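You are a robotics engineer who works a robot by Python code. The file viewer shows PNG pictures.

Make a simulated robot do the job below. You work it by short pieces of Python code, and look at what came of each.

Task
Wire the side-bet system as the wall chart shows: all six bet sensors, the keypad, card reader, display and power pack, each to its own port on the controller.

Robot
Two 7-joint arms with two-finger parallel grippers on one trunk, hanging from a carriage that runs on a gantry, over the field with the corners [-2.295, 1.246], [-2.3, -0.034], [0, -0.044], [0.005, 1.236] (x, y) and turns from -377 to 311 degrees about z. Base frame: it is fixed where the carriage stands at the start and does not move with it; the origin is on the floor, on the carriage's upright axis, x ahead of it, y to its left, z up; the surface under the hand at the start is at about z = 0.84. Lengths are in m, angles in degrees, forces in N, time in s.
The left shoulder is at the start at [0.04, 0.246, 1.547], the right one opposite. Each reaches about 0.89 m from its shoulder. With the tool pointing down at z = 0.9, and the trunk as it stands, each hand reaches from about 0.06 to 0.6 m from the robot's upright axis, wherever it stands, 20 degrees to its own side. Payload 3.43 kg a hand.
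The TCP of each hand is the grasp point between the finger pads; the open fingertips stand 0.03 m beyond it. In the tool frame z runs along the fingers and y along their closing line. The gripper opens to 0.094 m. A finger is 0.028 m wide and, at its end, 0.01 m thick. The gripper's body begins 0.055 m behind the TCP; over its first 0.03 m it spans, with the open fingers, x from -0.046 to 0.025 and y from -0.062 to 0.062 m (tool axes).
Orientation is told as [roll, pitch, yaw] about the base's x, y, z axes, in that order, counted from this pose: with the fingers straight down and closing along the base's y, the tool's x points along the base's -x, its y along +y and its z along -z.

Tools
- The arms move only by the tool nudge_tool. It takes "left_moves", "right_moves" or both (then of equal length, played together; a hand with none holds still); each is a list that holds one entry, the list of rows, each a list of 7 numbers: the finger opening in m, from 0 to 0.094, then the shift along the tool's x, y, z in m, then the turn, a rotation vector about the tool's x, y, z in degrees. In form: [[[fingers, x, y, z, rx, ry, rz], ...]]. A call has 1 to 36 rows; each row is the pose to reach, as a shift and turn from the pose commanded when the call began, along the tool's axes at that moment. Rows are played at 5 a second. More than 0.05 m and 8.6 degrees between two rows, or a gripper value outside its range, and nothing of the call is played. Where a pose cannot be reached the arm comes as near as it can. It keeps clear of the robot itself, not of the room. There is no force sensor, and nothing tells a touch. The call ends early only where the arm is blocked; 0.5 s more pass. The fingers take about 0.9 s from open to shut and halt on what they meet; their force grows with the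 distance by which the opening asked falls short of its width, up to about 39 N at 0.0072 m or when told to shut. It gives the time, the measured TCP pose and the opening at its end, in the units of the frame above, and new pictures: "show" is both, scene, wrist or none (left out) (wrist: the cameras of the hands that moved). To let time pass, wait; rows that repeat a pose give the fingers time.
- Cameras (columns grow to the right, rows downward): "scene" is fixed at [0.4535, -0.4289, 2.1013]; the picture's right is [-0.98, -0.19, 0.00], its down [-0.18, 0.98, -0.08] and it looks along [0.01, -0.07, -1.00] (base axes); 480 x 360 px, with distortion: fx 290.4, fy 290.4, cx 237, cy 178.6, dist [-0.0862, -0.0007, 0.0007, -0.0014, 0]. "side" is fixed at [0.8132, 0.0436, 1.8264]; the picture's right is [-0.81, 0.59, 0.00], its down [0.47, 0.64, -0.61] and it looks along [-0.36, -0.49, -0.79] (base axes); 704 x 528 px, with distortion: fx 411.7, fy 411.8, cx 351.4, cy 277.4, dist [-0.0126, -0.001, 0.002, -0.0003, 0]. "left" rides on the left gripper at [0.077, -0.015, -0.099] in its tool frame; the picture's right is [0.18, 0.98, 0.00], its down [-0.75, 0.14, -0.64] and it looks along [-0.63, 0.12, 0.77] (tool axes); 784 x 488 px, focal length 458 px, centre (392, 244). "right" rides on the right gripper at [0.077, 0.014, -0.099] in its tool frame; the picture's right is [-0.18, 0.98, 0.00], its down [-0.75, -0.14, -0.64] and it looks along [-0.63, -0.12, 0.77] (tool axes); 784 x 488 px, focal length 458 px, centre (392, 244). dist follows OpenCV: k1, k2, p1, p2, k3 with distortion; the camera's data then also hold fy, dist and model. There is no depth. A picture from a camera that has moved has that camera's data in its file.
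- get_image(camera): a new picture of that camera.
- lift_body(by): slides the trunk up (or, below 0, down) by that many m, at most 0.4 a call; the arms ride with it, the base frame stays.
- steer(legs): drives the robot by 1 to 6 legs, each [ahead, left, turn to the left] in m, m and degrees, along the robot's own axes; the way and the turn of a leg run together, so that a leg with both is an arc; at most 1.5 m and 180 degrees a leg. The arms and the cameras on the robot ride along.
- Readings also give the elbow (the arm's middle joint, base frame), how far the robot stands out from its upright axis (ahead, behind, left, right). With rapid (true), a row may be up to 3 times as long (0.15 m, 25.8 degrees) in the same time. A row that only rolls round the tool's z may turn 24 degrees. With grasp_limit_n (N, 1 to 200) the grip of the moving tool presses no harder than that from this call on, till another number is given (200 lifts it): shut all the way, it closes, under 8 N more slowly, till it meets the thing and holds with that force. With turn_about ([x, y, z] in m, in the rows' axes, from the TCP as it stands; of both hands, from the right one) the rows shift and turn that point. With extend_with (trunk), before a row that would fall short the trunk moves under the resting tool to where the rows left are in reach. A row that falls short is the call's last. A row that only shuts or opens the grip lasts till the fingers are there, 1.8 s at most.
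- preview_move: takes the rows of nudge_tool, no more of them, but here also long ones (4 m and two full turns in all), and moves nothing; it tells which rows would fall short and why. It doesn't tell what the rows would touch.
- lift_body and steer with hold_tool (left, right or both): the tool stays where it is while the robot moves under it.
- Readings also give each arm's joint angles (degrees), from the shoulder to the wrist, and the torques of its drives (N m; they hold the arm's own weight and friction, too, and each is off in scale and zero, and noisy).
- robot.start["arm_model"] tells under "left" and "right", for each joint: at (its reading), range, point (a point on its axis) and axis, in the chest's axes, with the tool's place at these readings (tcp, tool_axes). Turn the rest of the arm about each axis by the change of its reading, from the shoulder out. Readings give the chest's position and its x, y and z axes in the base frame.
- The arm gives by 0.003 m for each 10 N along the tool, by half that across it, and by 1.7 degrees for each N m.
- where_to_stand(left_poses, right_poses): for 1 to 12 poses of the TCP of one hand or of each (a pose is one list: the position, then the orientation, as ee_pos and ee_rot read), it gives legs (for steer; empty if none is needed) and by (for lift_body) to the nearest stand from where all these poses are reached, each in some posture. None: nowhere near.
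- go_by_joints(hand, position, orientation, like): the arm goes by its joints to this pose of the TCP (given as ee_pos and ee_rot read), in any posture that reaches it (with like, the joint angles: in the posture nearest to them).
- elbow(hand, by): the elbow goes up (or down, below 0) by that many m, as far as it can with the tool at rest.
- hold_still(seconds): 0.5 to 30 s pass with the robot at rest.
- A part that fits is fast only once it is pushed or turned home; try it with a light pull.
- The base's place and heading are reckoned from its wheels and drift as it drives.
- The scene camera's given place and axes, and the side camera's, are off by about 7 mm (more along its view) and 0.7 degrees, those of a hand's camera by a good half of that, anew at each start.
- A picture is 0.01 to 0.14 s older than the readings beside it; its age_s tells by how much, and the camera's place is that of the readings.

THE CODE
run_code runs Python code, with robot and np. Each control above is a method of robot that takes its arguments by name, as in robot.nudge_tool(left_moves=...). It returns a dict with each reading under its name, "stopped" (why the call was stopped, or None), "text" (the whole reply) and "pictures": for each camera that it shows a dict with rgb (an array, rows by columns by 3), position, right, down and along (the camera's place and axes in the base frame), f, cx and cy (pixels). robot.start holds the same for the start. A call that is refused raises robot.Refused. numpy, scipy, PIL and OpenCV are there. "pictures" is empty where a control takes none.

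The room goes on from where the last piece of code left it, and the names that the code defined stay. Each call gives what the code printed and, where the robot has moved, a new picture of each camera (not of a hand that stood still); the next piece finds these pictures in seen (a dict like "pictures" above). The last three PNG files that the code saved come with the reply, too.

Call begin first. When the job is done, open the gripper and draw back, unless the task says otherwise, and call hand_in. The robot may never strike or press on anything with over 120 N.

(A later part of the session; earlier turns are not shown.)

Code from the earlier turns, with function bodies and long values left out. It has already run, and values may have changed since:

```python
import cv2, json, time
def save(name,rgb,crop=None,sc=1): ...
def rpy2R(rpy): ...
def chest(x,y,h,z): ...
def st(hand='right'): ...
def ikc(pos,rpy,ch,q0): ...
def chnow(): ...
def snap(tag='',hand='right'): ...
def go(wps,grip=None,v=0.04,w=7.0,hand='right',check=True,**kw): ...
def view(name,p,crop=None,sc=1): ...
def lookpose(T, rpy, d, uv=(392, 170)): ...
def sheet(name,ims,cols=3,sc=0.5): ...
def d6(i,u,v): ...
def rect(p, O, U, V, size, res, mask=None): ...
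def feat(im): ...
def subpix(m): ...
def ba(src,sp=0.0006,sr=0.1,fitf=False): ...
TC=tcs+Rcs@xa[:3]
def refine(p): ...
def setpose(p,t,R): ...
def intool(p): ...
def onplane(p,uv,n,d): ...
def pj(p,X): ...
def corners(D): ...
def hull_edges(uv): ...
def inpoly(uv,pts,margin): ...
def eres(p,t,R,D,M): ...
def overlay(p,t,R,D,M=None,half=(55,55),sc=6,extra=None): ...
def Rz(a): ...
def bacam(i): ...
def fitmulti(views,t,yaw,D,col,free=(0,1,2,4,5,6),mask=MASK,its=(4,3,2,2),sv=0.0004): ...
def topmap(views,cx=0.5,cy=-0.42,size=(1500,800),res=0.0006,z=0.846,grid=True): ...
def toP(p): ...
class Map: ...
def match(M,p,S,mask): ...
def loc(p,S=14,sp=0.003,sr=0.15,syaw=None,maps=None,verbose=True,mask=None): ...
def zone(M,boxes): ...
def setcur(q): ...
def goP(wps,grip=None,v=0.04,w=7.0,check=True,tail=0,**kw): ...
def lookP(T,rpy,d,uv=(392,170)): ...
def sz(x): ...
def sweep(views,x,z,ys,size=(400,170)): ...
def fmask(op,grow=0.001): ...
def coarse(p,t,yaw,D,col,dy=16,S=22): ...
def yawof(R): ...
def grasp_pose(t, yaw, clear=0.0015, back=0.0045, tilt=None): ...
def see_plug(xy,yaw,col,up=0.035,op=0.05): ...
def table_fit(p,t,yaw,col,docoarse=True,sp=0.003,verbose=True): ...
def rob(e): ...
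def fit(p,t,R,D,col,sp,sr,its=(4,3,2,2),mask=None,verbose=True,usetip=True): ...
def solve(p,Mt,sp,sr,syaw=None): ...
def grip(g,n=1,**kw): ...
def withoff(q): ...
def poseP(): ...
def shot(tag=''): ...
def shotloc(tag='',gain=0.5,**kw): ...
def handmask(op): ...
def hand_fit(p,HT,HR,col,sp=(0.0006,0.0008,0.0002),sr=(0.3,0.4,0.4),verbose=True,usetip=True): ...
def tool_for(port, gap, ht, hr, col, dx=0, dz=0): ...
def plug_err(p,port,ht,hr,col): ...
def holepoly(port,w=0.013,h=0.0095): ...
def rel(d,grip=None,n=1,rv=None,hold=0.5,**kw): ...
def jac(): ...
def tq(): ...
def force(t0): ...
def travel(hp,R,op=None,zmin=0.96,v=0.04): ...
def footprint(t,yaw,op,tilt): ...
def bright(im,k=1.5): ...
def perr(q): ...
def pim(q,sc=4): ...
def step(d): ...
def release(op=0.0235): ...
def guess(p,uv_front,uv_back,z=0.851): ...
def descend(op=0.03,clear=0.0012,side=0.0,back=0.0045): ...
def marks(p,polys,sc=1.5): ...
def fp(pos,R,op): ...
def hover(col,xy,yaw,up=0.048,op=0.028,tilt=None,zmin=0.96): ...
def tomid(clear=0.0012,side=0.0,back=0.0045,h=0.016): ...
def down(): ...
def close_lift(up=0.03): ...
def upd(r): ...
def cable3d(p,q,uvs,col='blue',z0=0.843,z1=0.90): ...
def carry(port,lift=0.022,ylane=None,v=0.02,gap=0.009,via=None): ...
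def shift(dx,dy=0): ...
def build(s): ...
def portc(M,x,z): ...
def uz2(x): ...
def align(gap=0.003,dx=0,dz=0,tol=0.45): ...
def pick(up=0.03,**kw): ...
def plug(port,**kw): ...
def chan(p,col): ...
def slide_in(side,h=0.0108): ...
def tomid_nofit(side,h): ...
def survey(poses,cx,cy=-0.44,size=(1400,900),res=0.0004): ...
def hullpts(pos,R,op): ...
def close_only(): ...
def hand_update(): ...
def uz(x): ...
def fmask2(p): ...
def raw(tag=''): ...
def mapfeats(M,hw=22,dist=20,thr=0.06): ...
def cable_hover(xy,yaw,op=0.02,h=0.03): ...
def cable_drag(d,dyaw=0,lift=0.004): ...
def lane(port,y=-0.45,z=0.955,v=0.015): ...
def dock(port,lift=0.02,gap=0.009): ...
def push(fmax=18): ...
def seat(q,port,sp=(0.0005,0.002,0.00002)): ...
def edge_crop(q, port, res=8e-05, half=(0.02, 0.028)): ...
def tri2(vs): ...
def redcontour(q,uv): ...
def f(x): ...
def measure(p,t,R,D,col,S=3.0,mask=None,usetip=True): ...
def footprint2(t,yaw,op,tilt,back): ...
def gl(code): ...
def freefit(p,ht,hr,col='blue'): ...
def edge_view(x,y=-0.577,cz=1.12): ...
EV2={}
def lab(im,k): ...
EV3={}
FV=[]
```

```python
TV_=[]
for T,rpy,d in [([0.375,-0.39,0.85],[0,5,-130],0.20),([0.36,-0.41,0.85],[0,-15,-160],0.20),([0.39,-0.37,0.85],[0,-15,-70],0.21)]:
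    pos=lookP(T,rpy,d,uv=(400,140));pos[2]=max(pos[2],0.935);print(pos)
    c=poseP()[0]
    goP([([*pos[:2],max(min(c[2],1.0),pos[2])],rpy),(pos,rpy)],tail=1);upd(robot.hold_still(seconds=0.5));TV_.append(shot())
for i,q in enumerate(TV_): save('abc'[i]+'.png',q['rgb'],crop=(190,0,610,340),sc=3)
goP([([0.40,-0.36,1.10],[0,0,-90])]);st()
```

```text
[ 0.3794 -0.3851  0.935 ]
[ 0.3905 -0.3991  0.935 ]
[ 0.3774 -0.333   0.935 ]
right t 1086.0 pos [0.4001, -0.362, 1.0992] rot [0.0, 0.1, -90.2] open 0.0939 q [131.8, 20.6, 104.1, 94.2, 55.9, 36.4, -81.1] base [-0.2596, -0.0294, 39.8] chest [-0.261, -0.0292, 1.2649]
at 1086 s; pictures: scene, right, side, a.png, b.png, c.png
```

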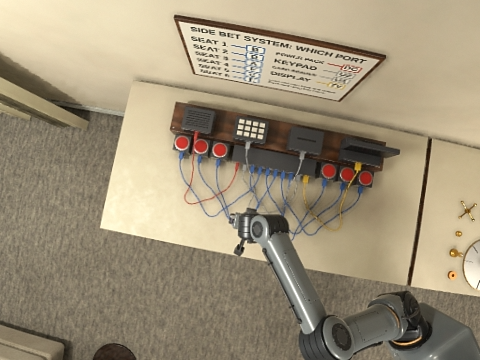

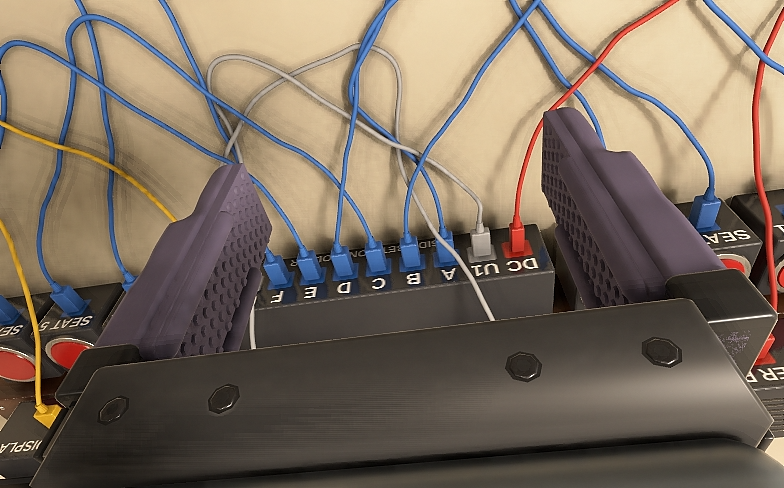

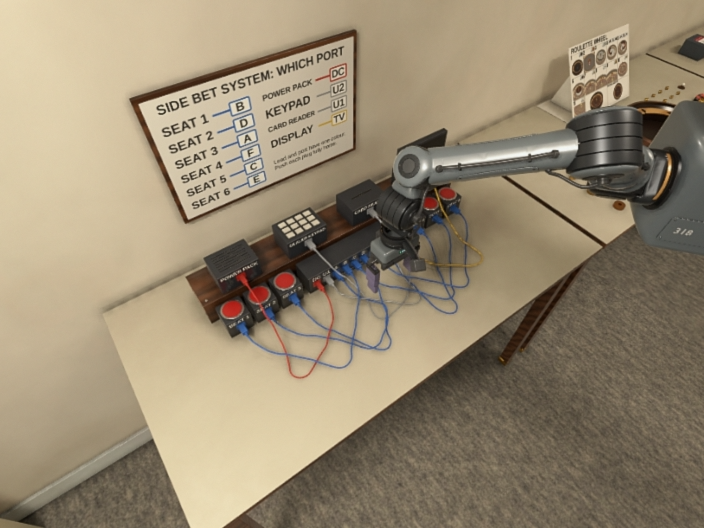

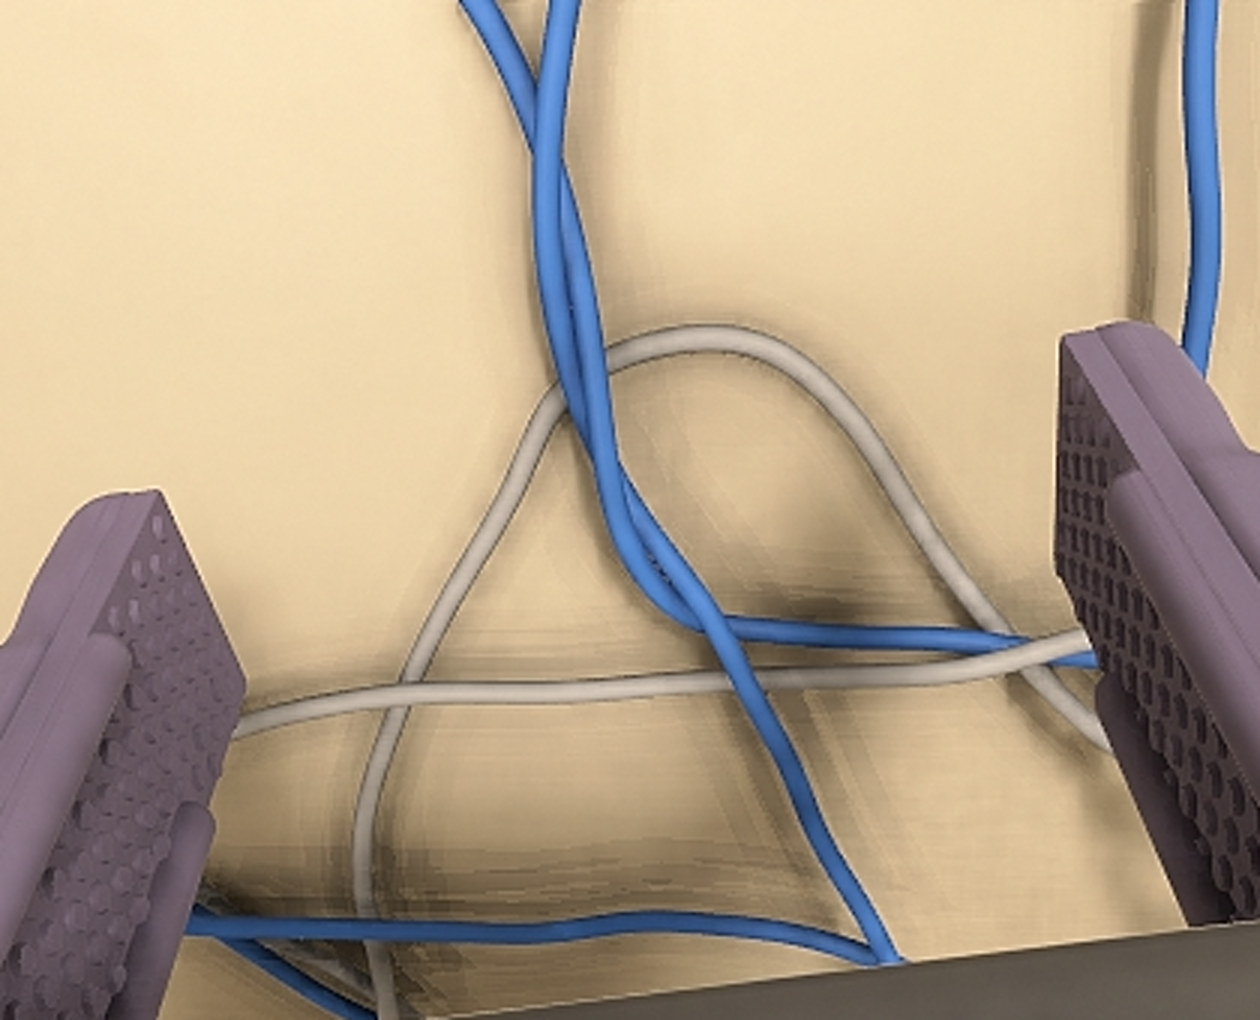

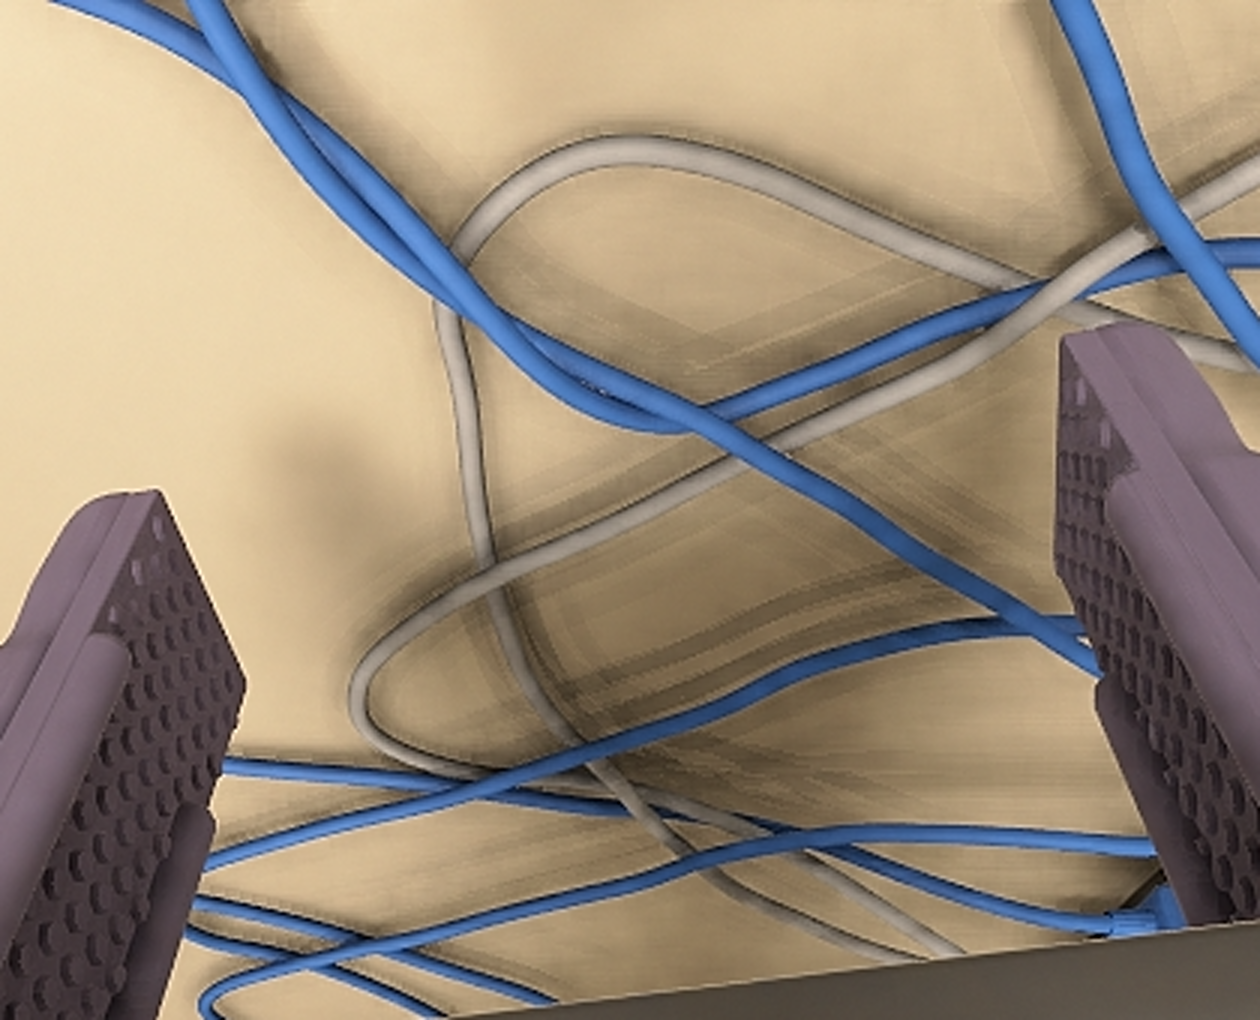

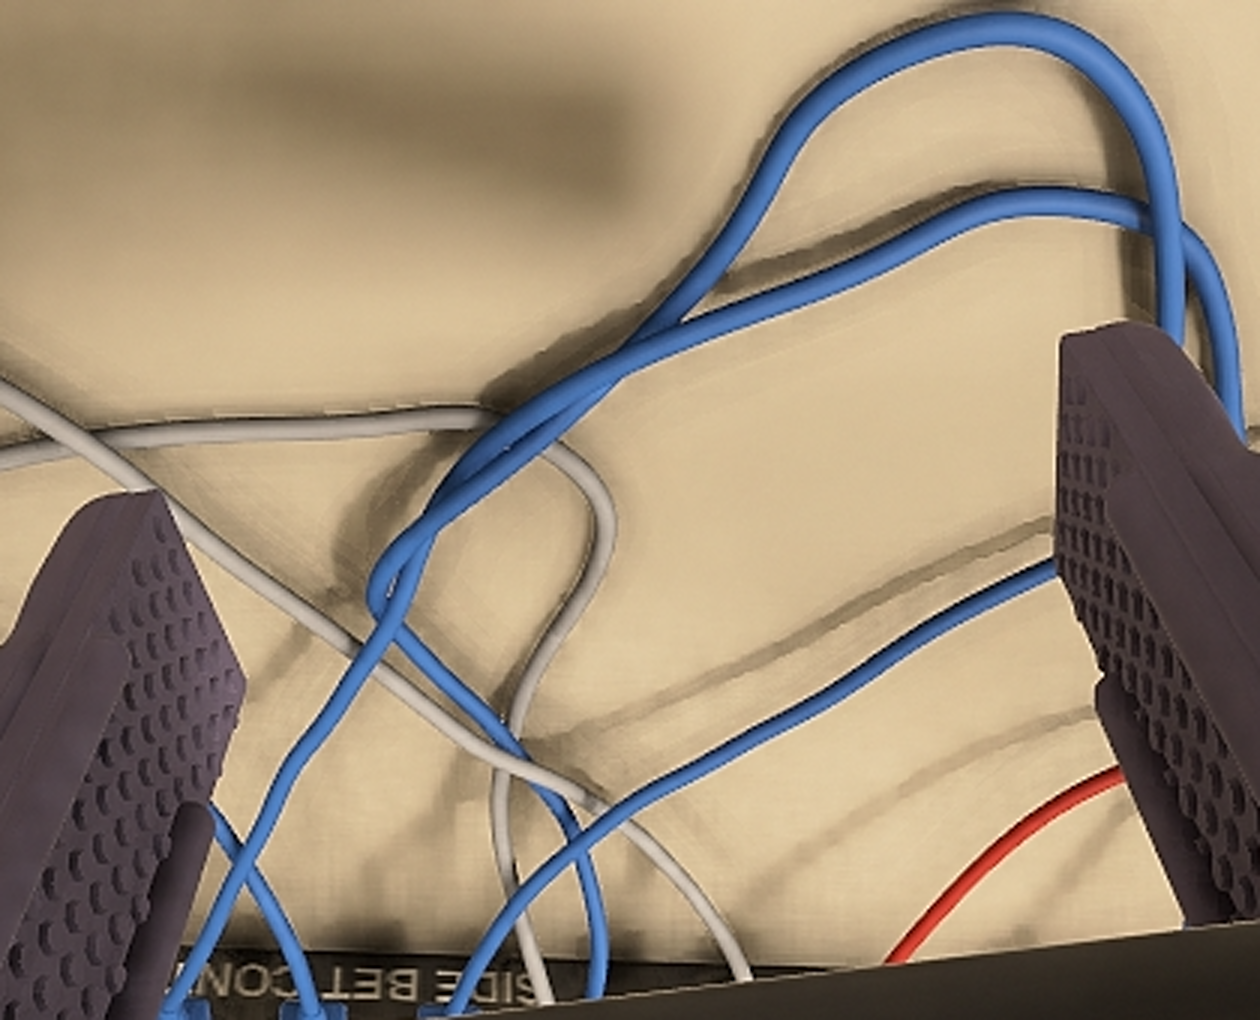

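```python
goP([([0.33,-0.25,1.18],[0,0,-90]),([0.28,-0.12,1.20],[0,0,-80])],grip=0.094);upd(robot.hold_still(seconds=3));st();st('left')
s=robot.get_image(camera='side')['pictures']['side']['rgb'];save('a.png',s,crop=(120,20,510,400),sc=3.5)
s0=robot.start['pictures']['side']['rgb'] if 'side' in robot.start['pictures'] else None
if s0 is not None: sheet('b.png',[s0,s],2,1)
```

```text
right t 1091.6 pos [0.2869, -0.1203, 1.1941] rot [0.1, 0.1, -80.1] open 0.0939 q [157.4, -15.4, 128.8, 122.5, 41.2, 46.2, -75.1] base [-0.2596, -0.0294, 39.8] chest [-0.2609, -0.0293, 1.2648]
left t 1091.6 pos [-0.1949, 0.3729, 1.0369] rot [0.2, 0.0, 71.4] open 0.0941 q [116.1, 62.4, -109.9, 143.5, -82.8, 9.8, -158.8] base [-0.2596, -0.0294, 39.8] chest [-0.2609, -0.0293, 1.2648]
at 1092 s; pictures: scene, right, side, a.png, b.png
```

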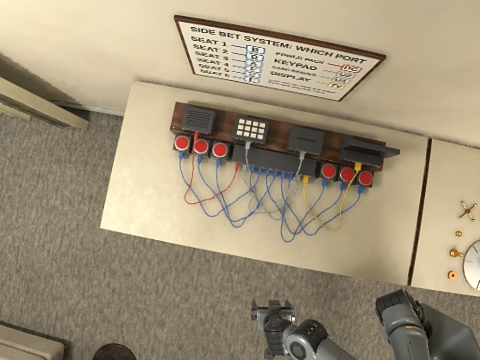

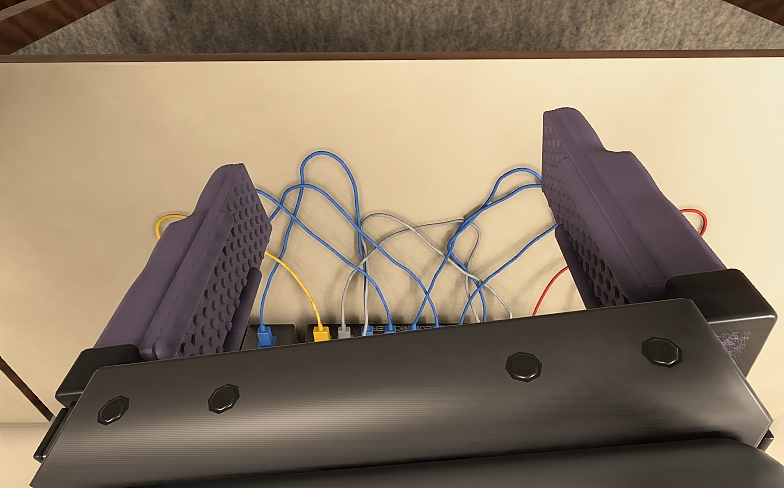

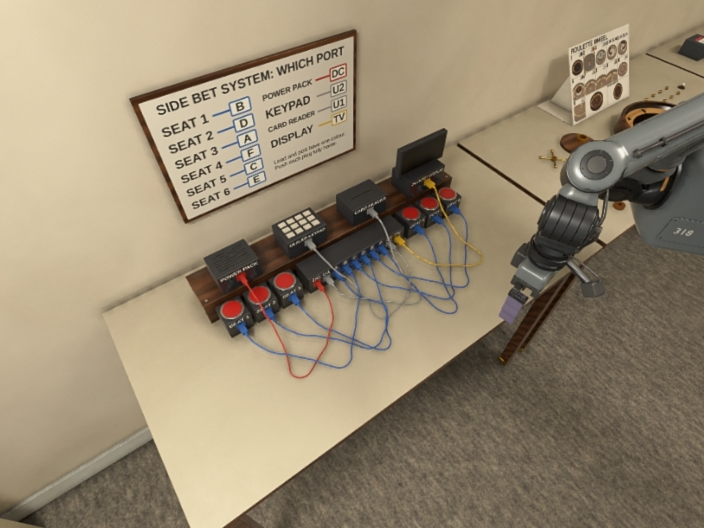

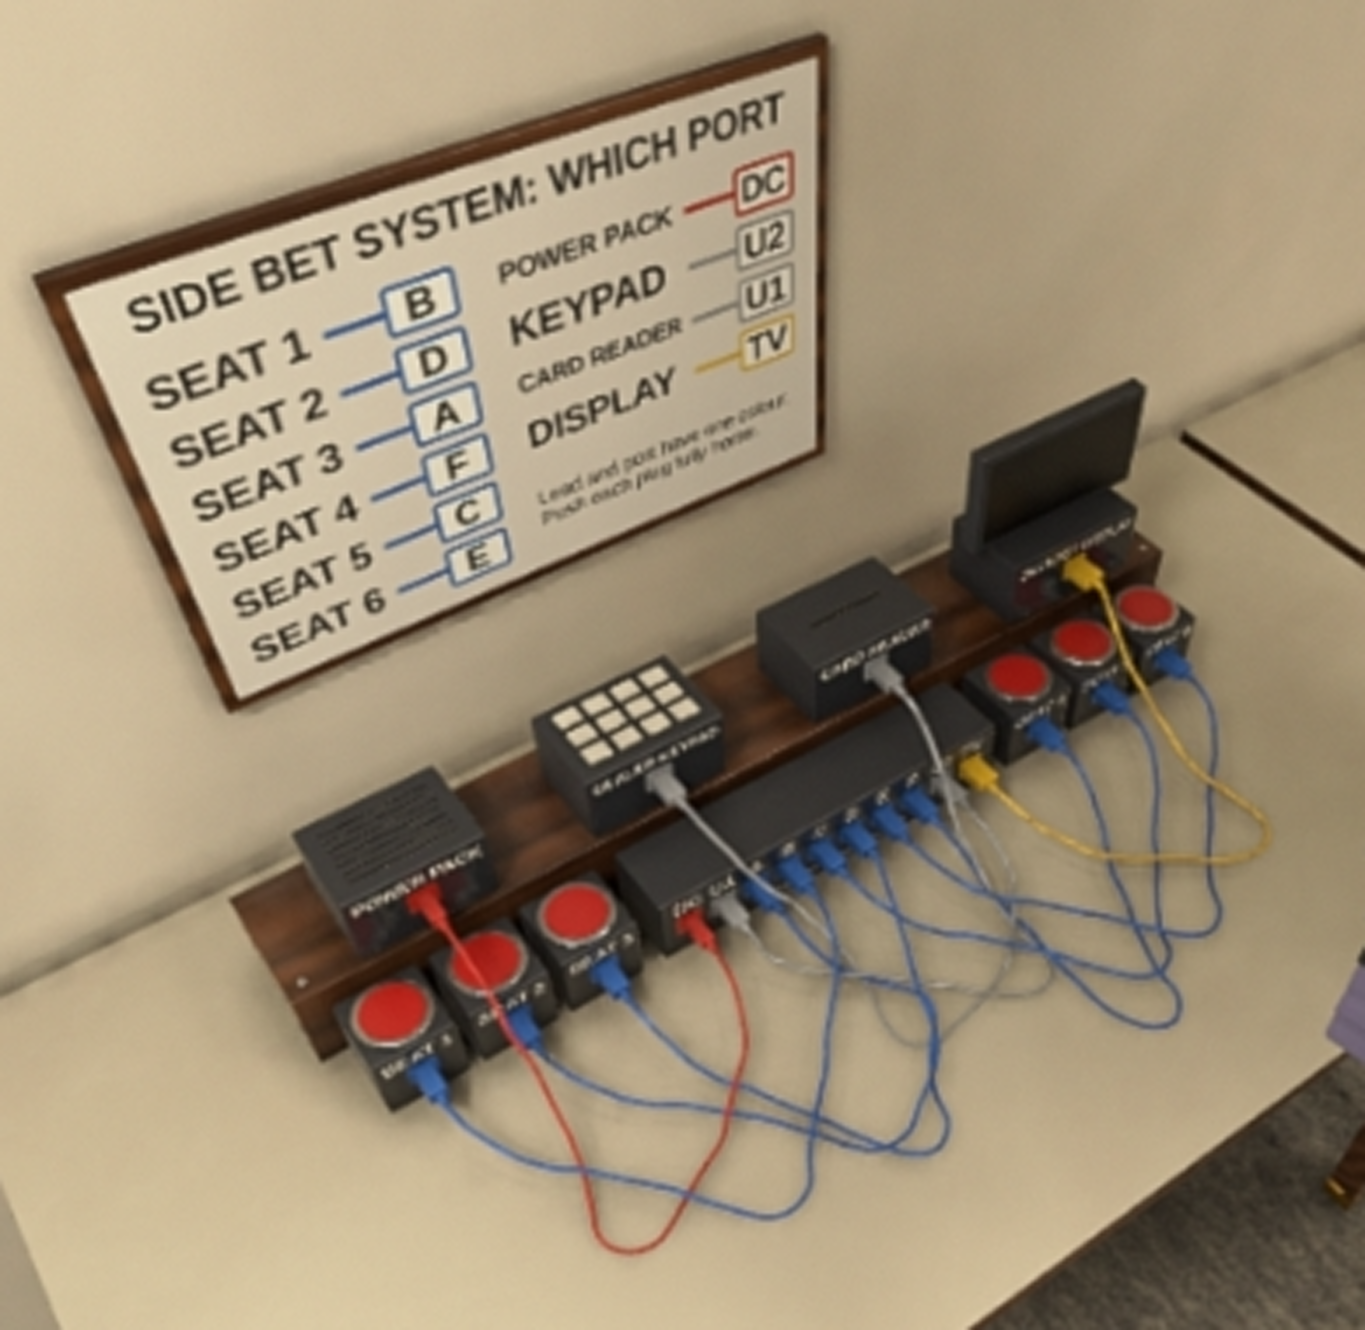

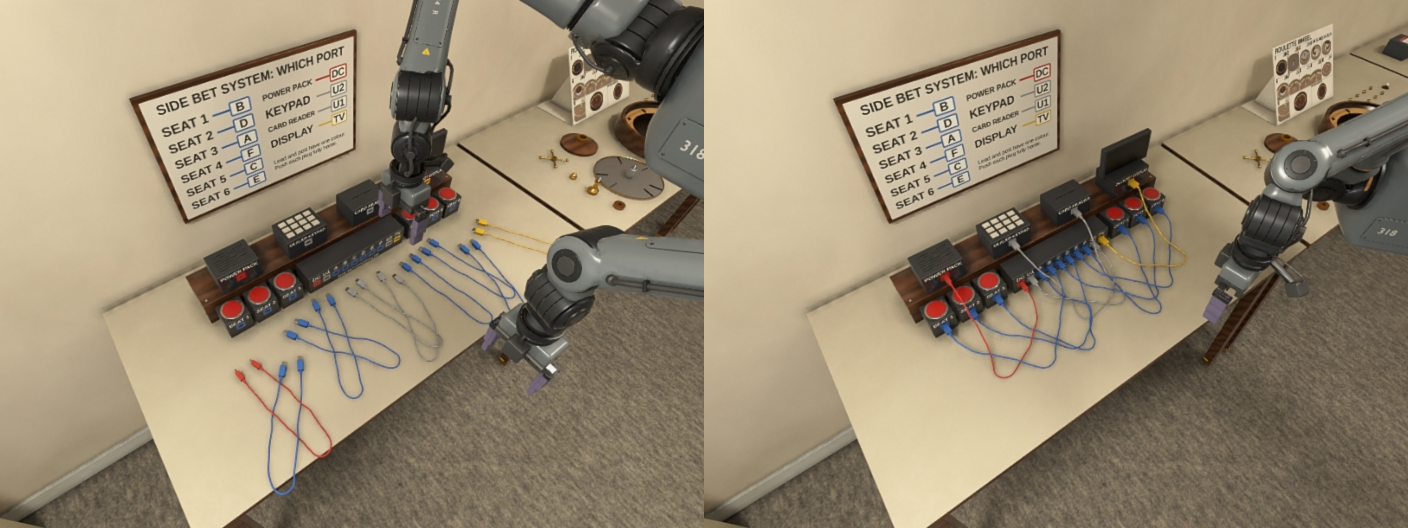

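Request:
hand_in()

```text
Handed in.
```

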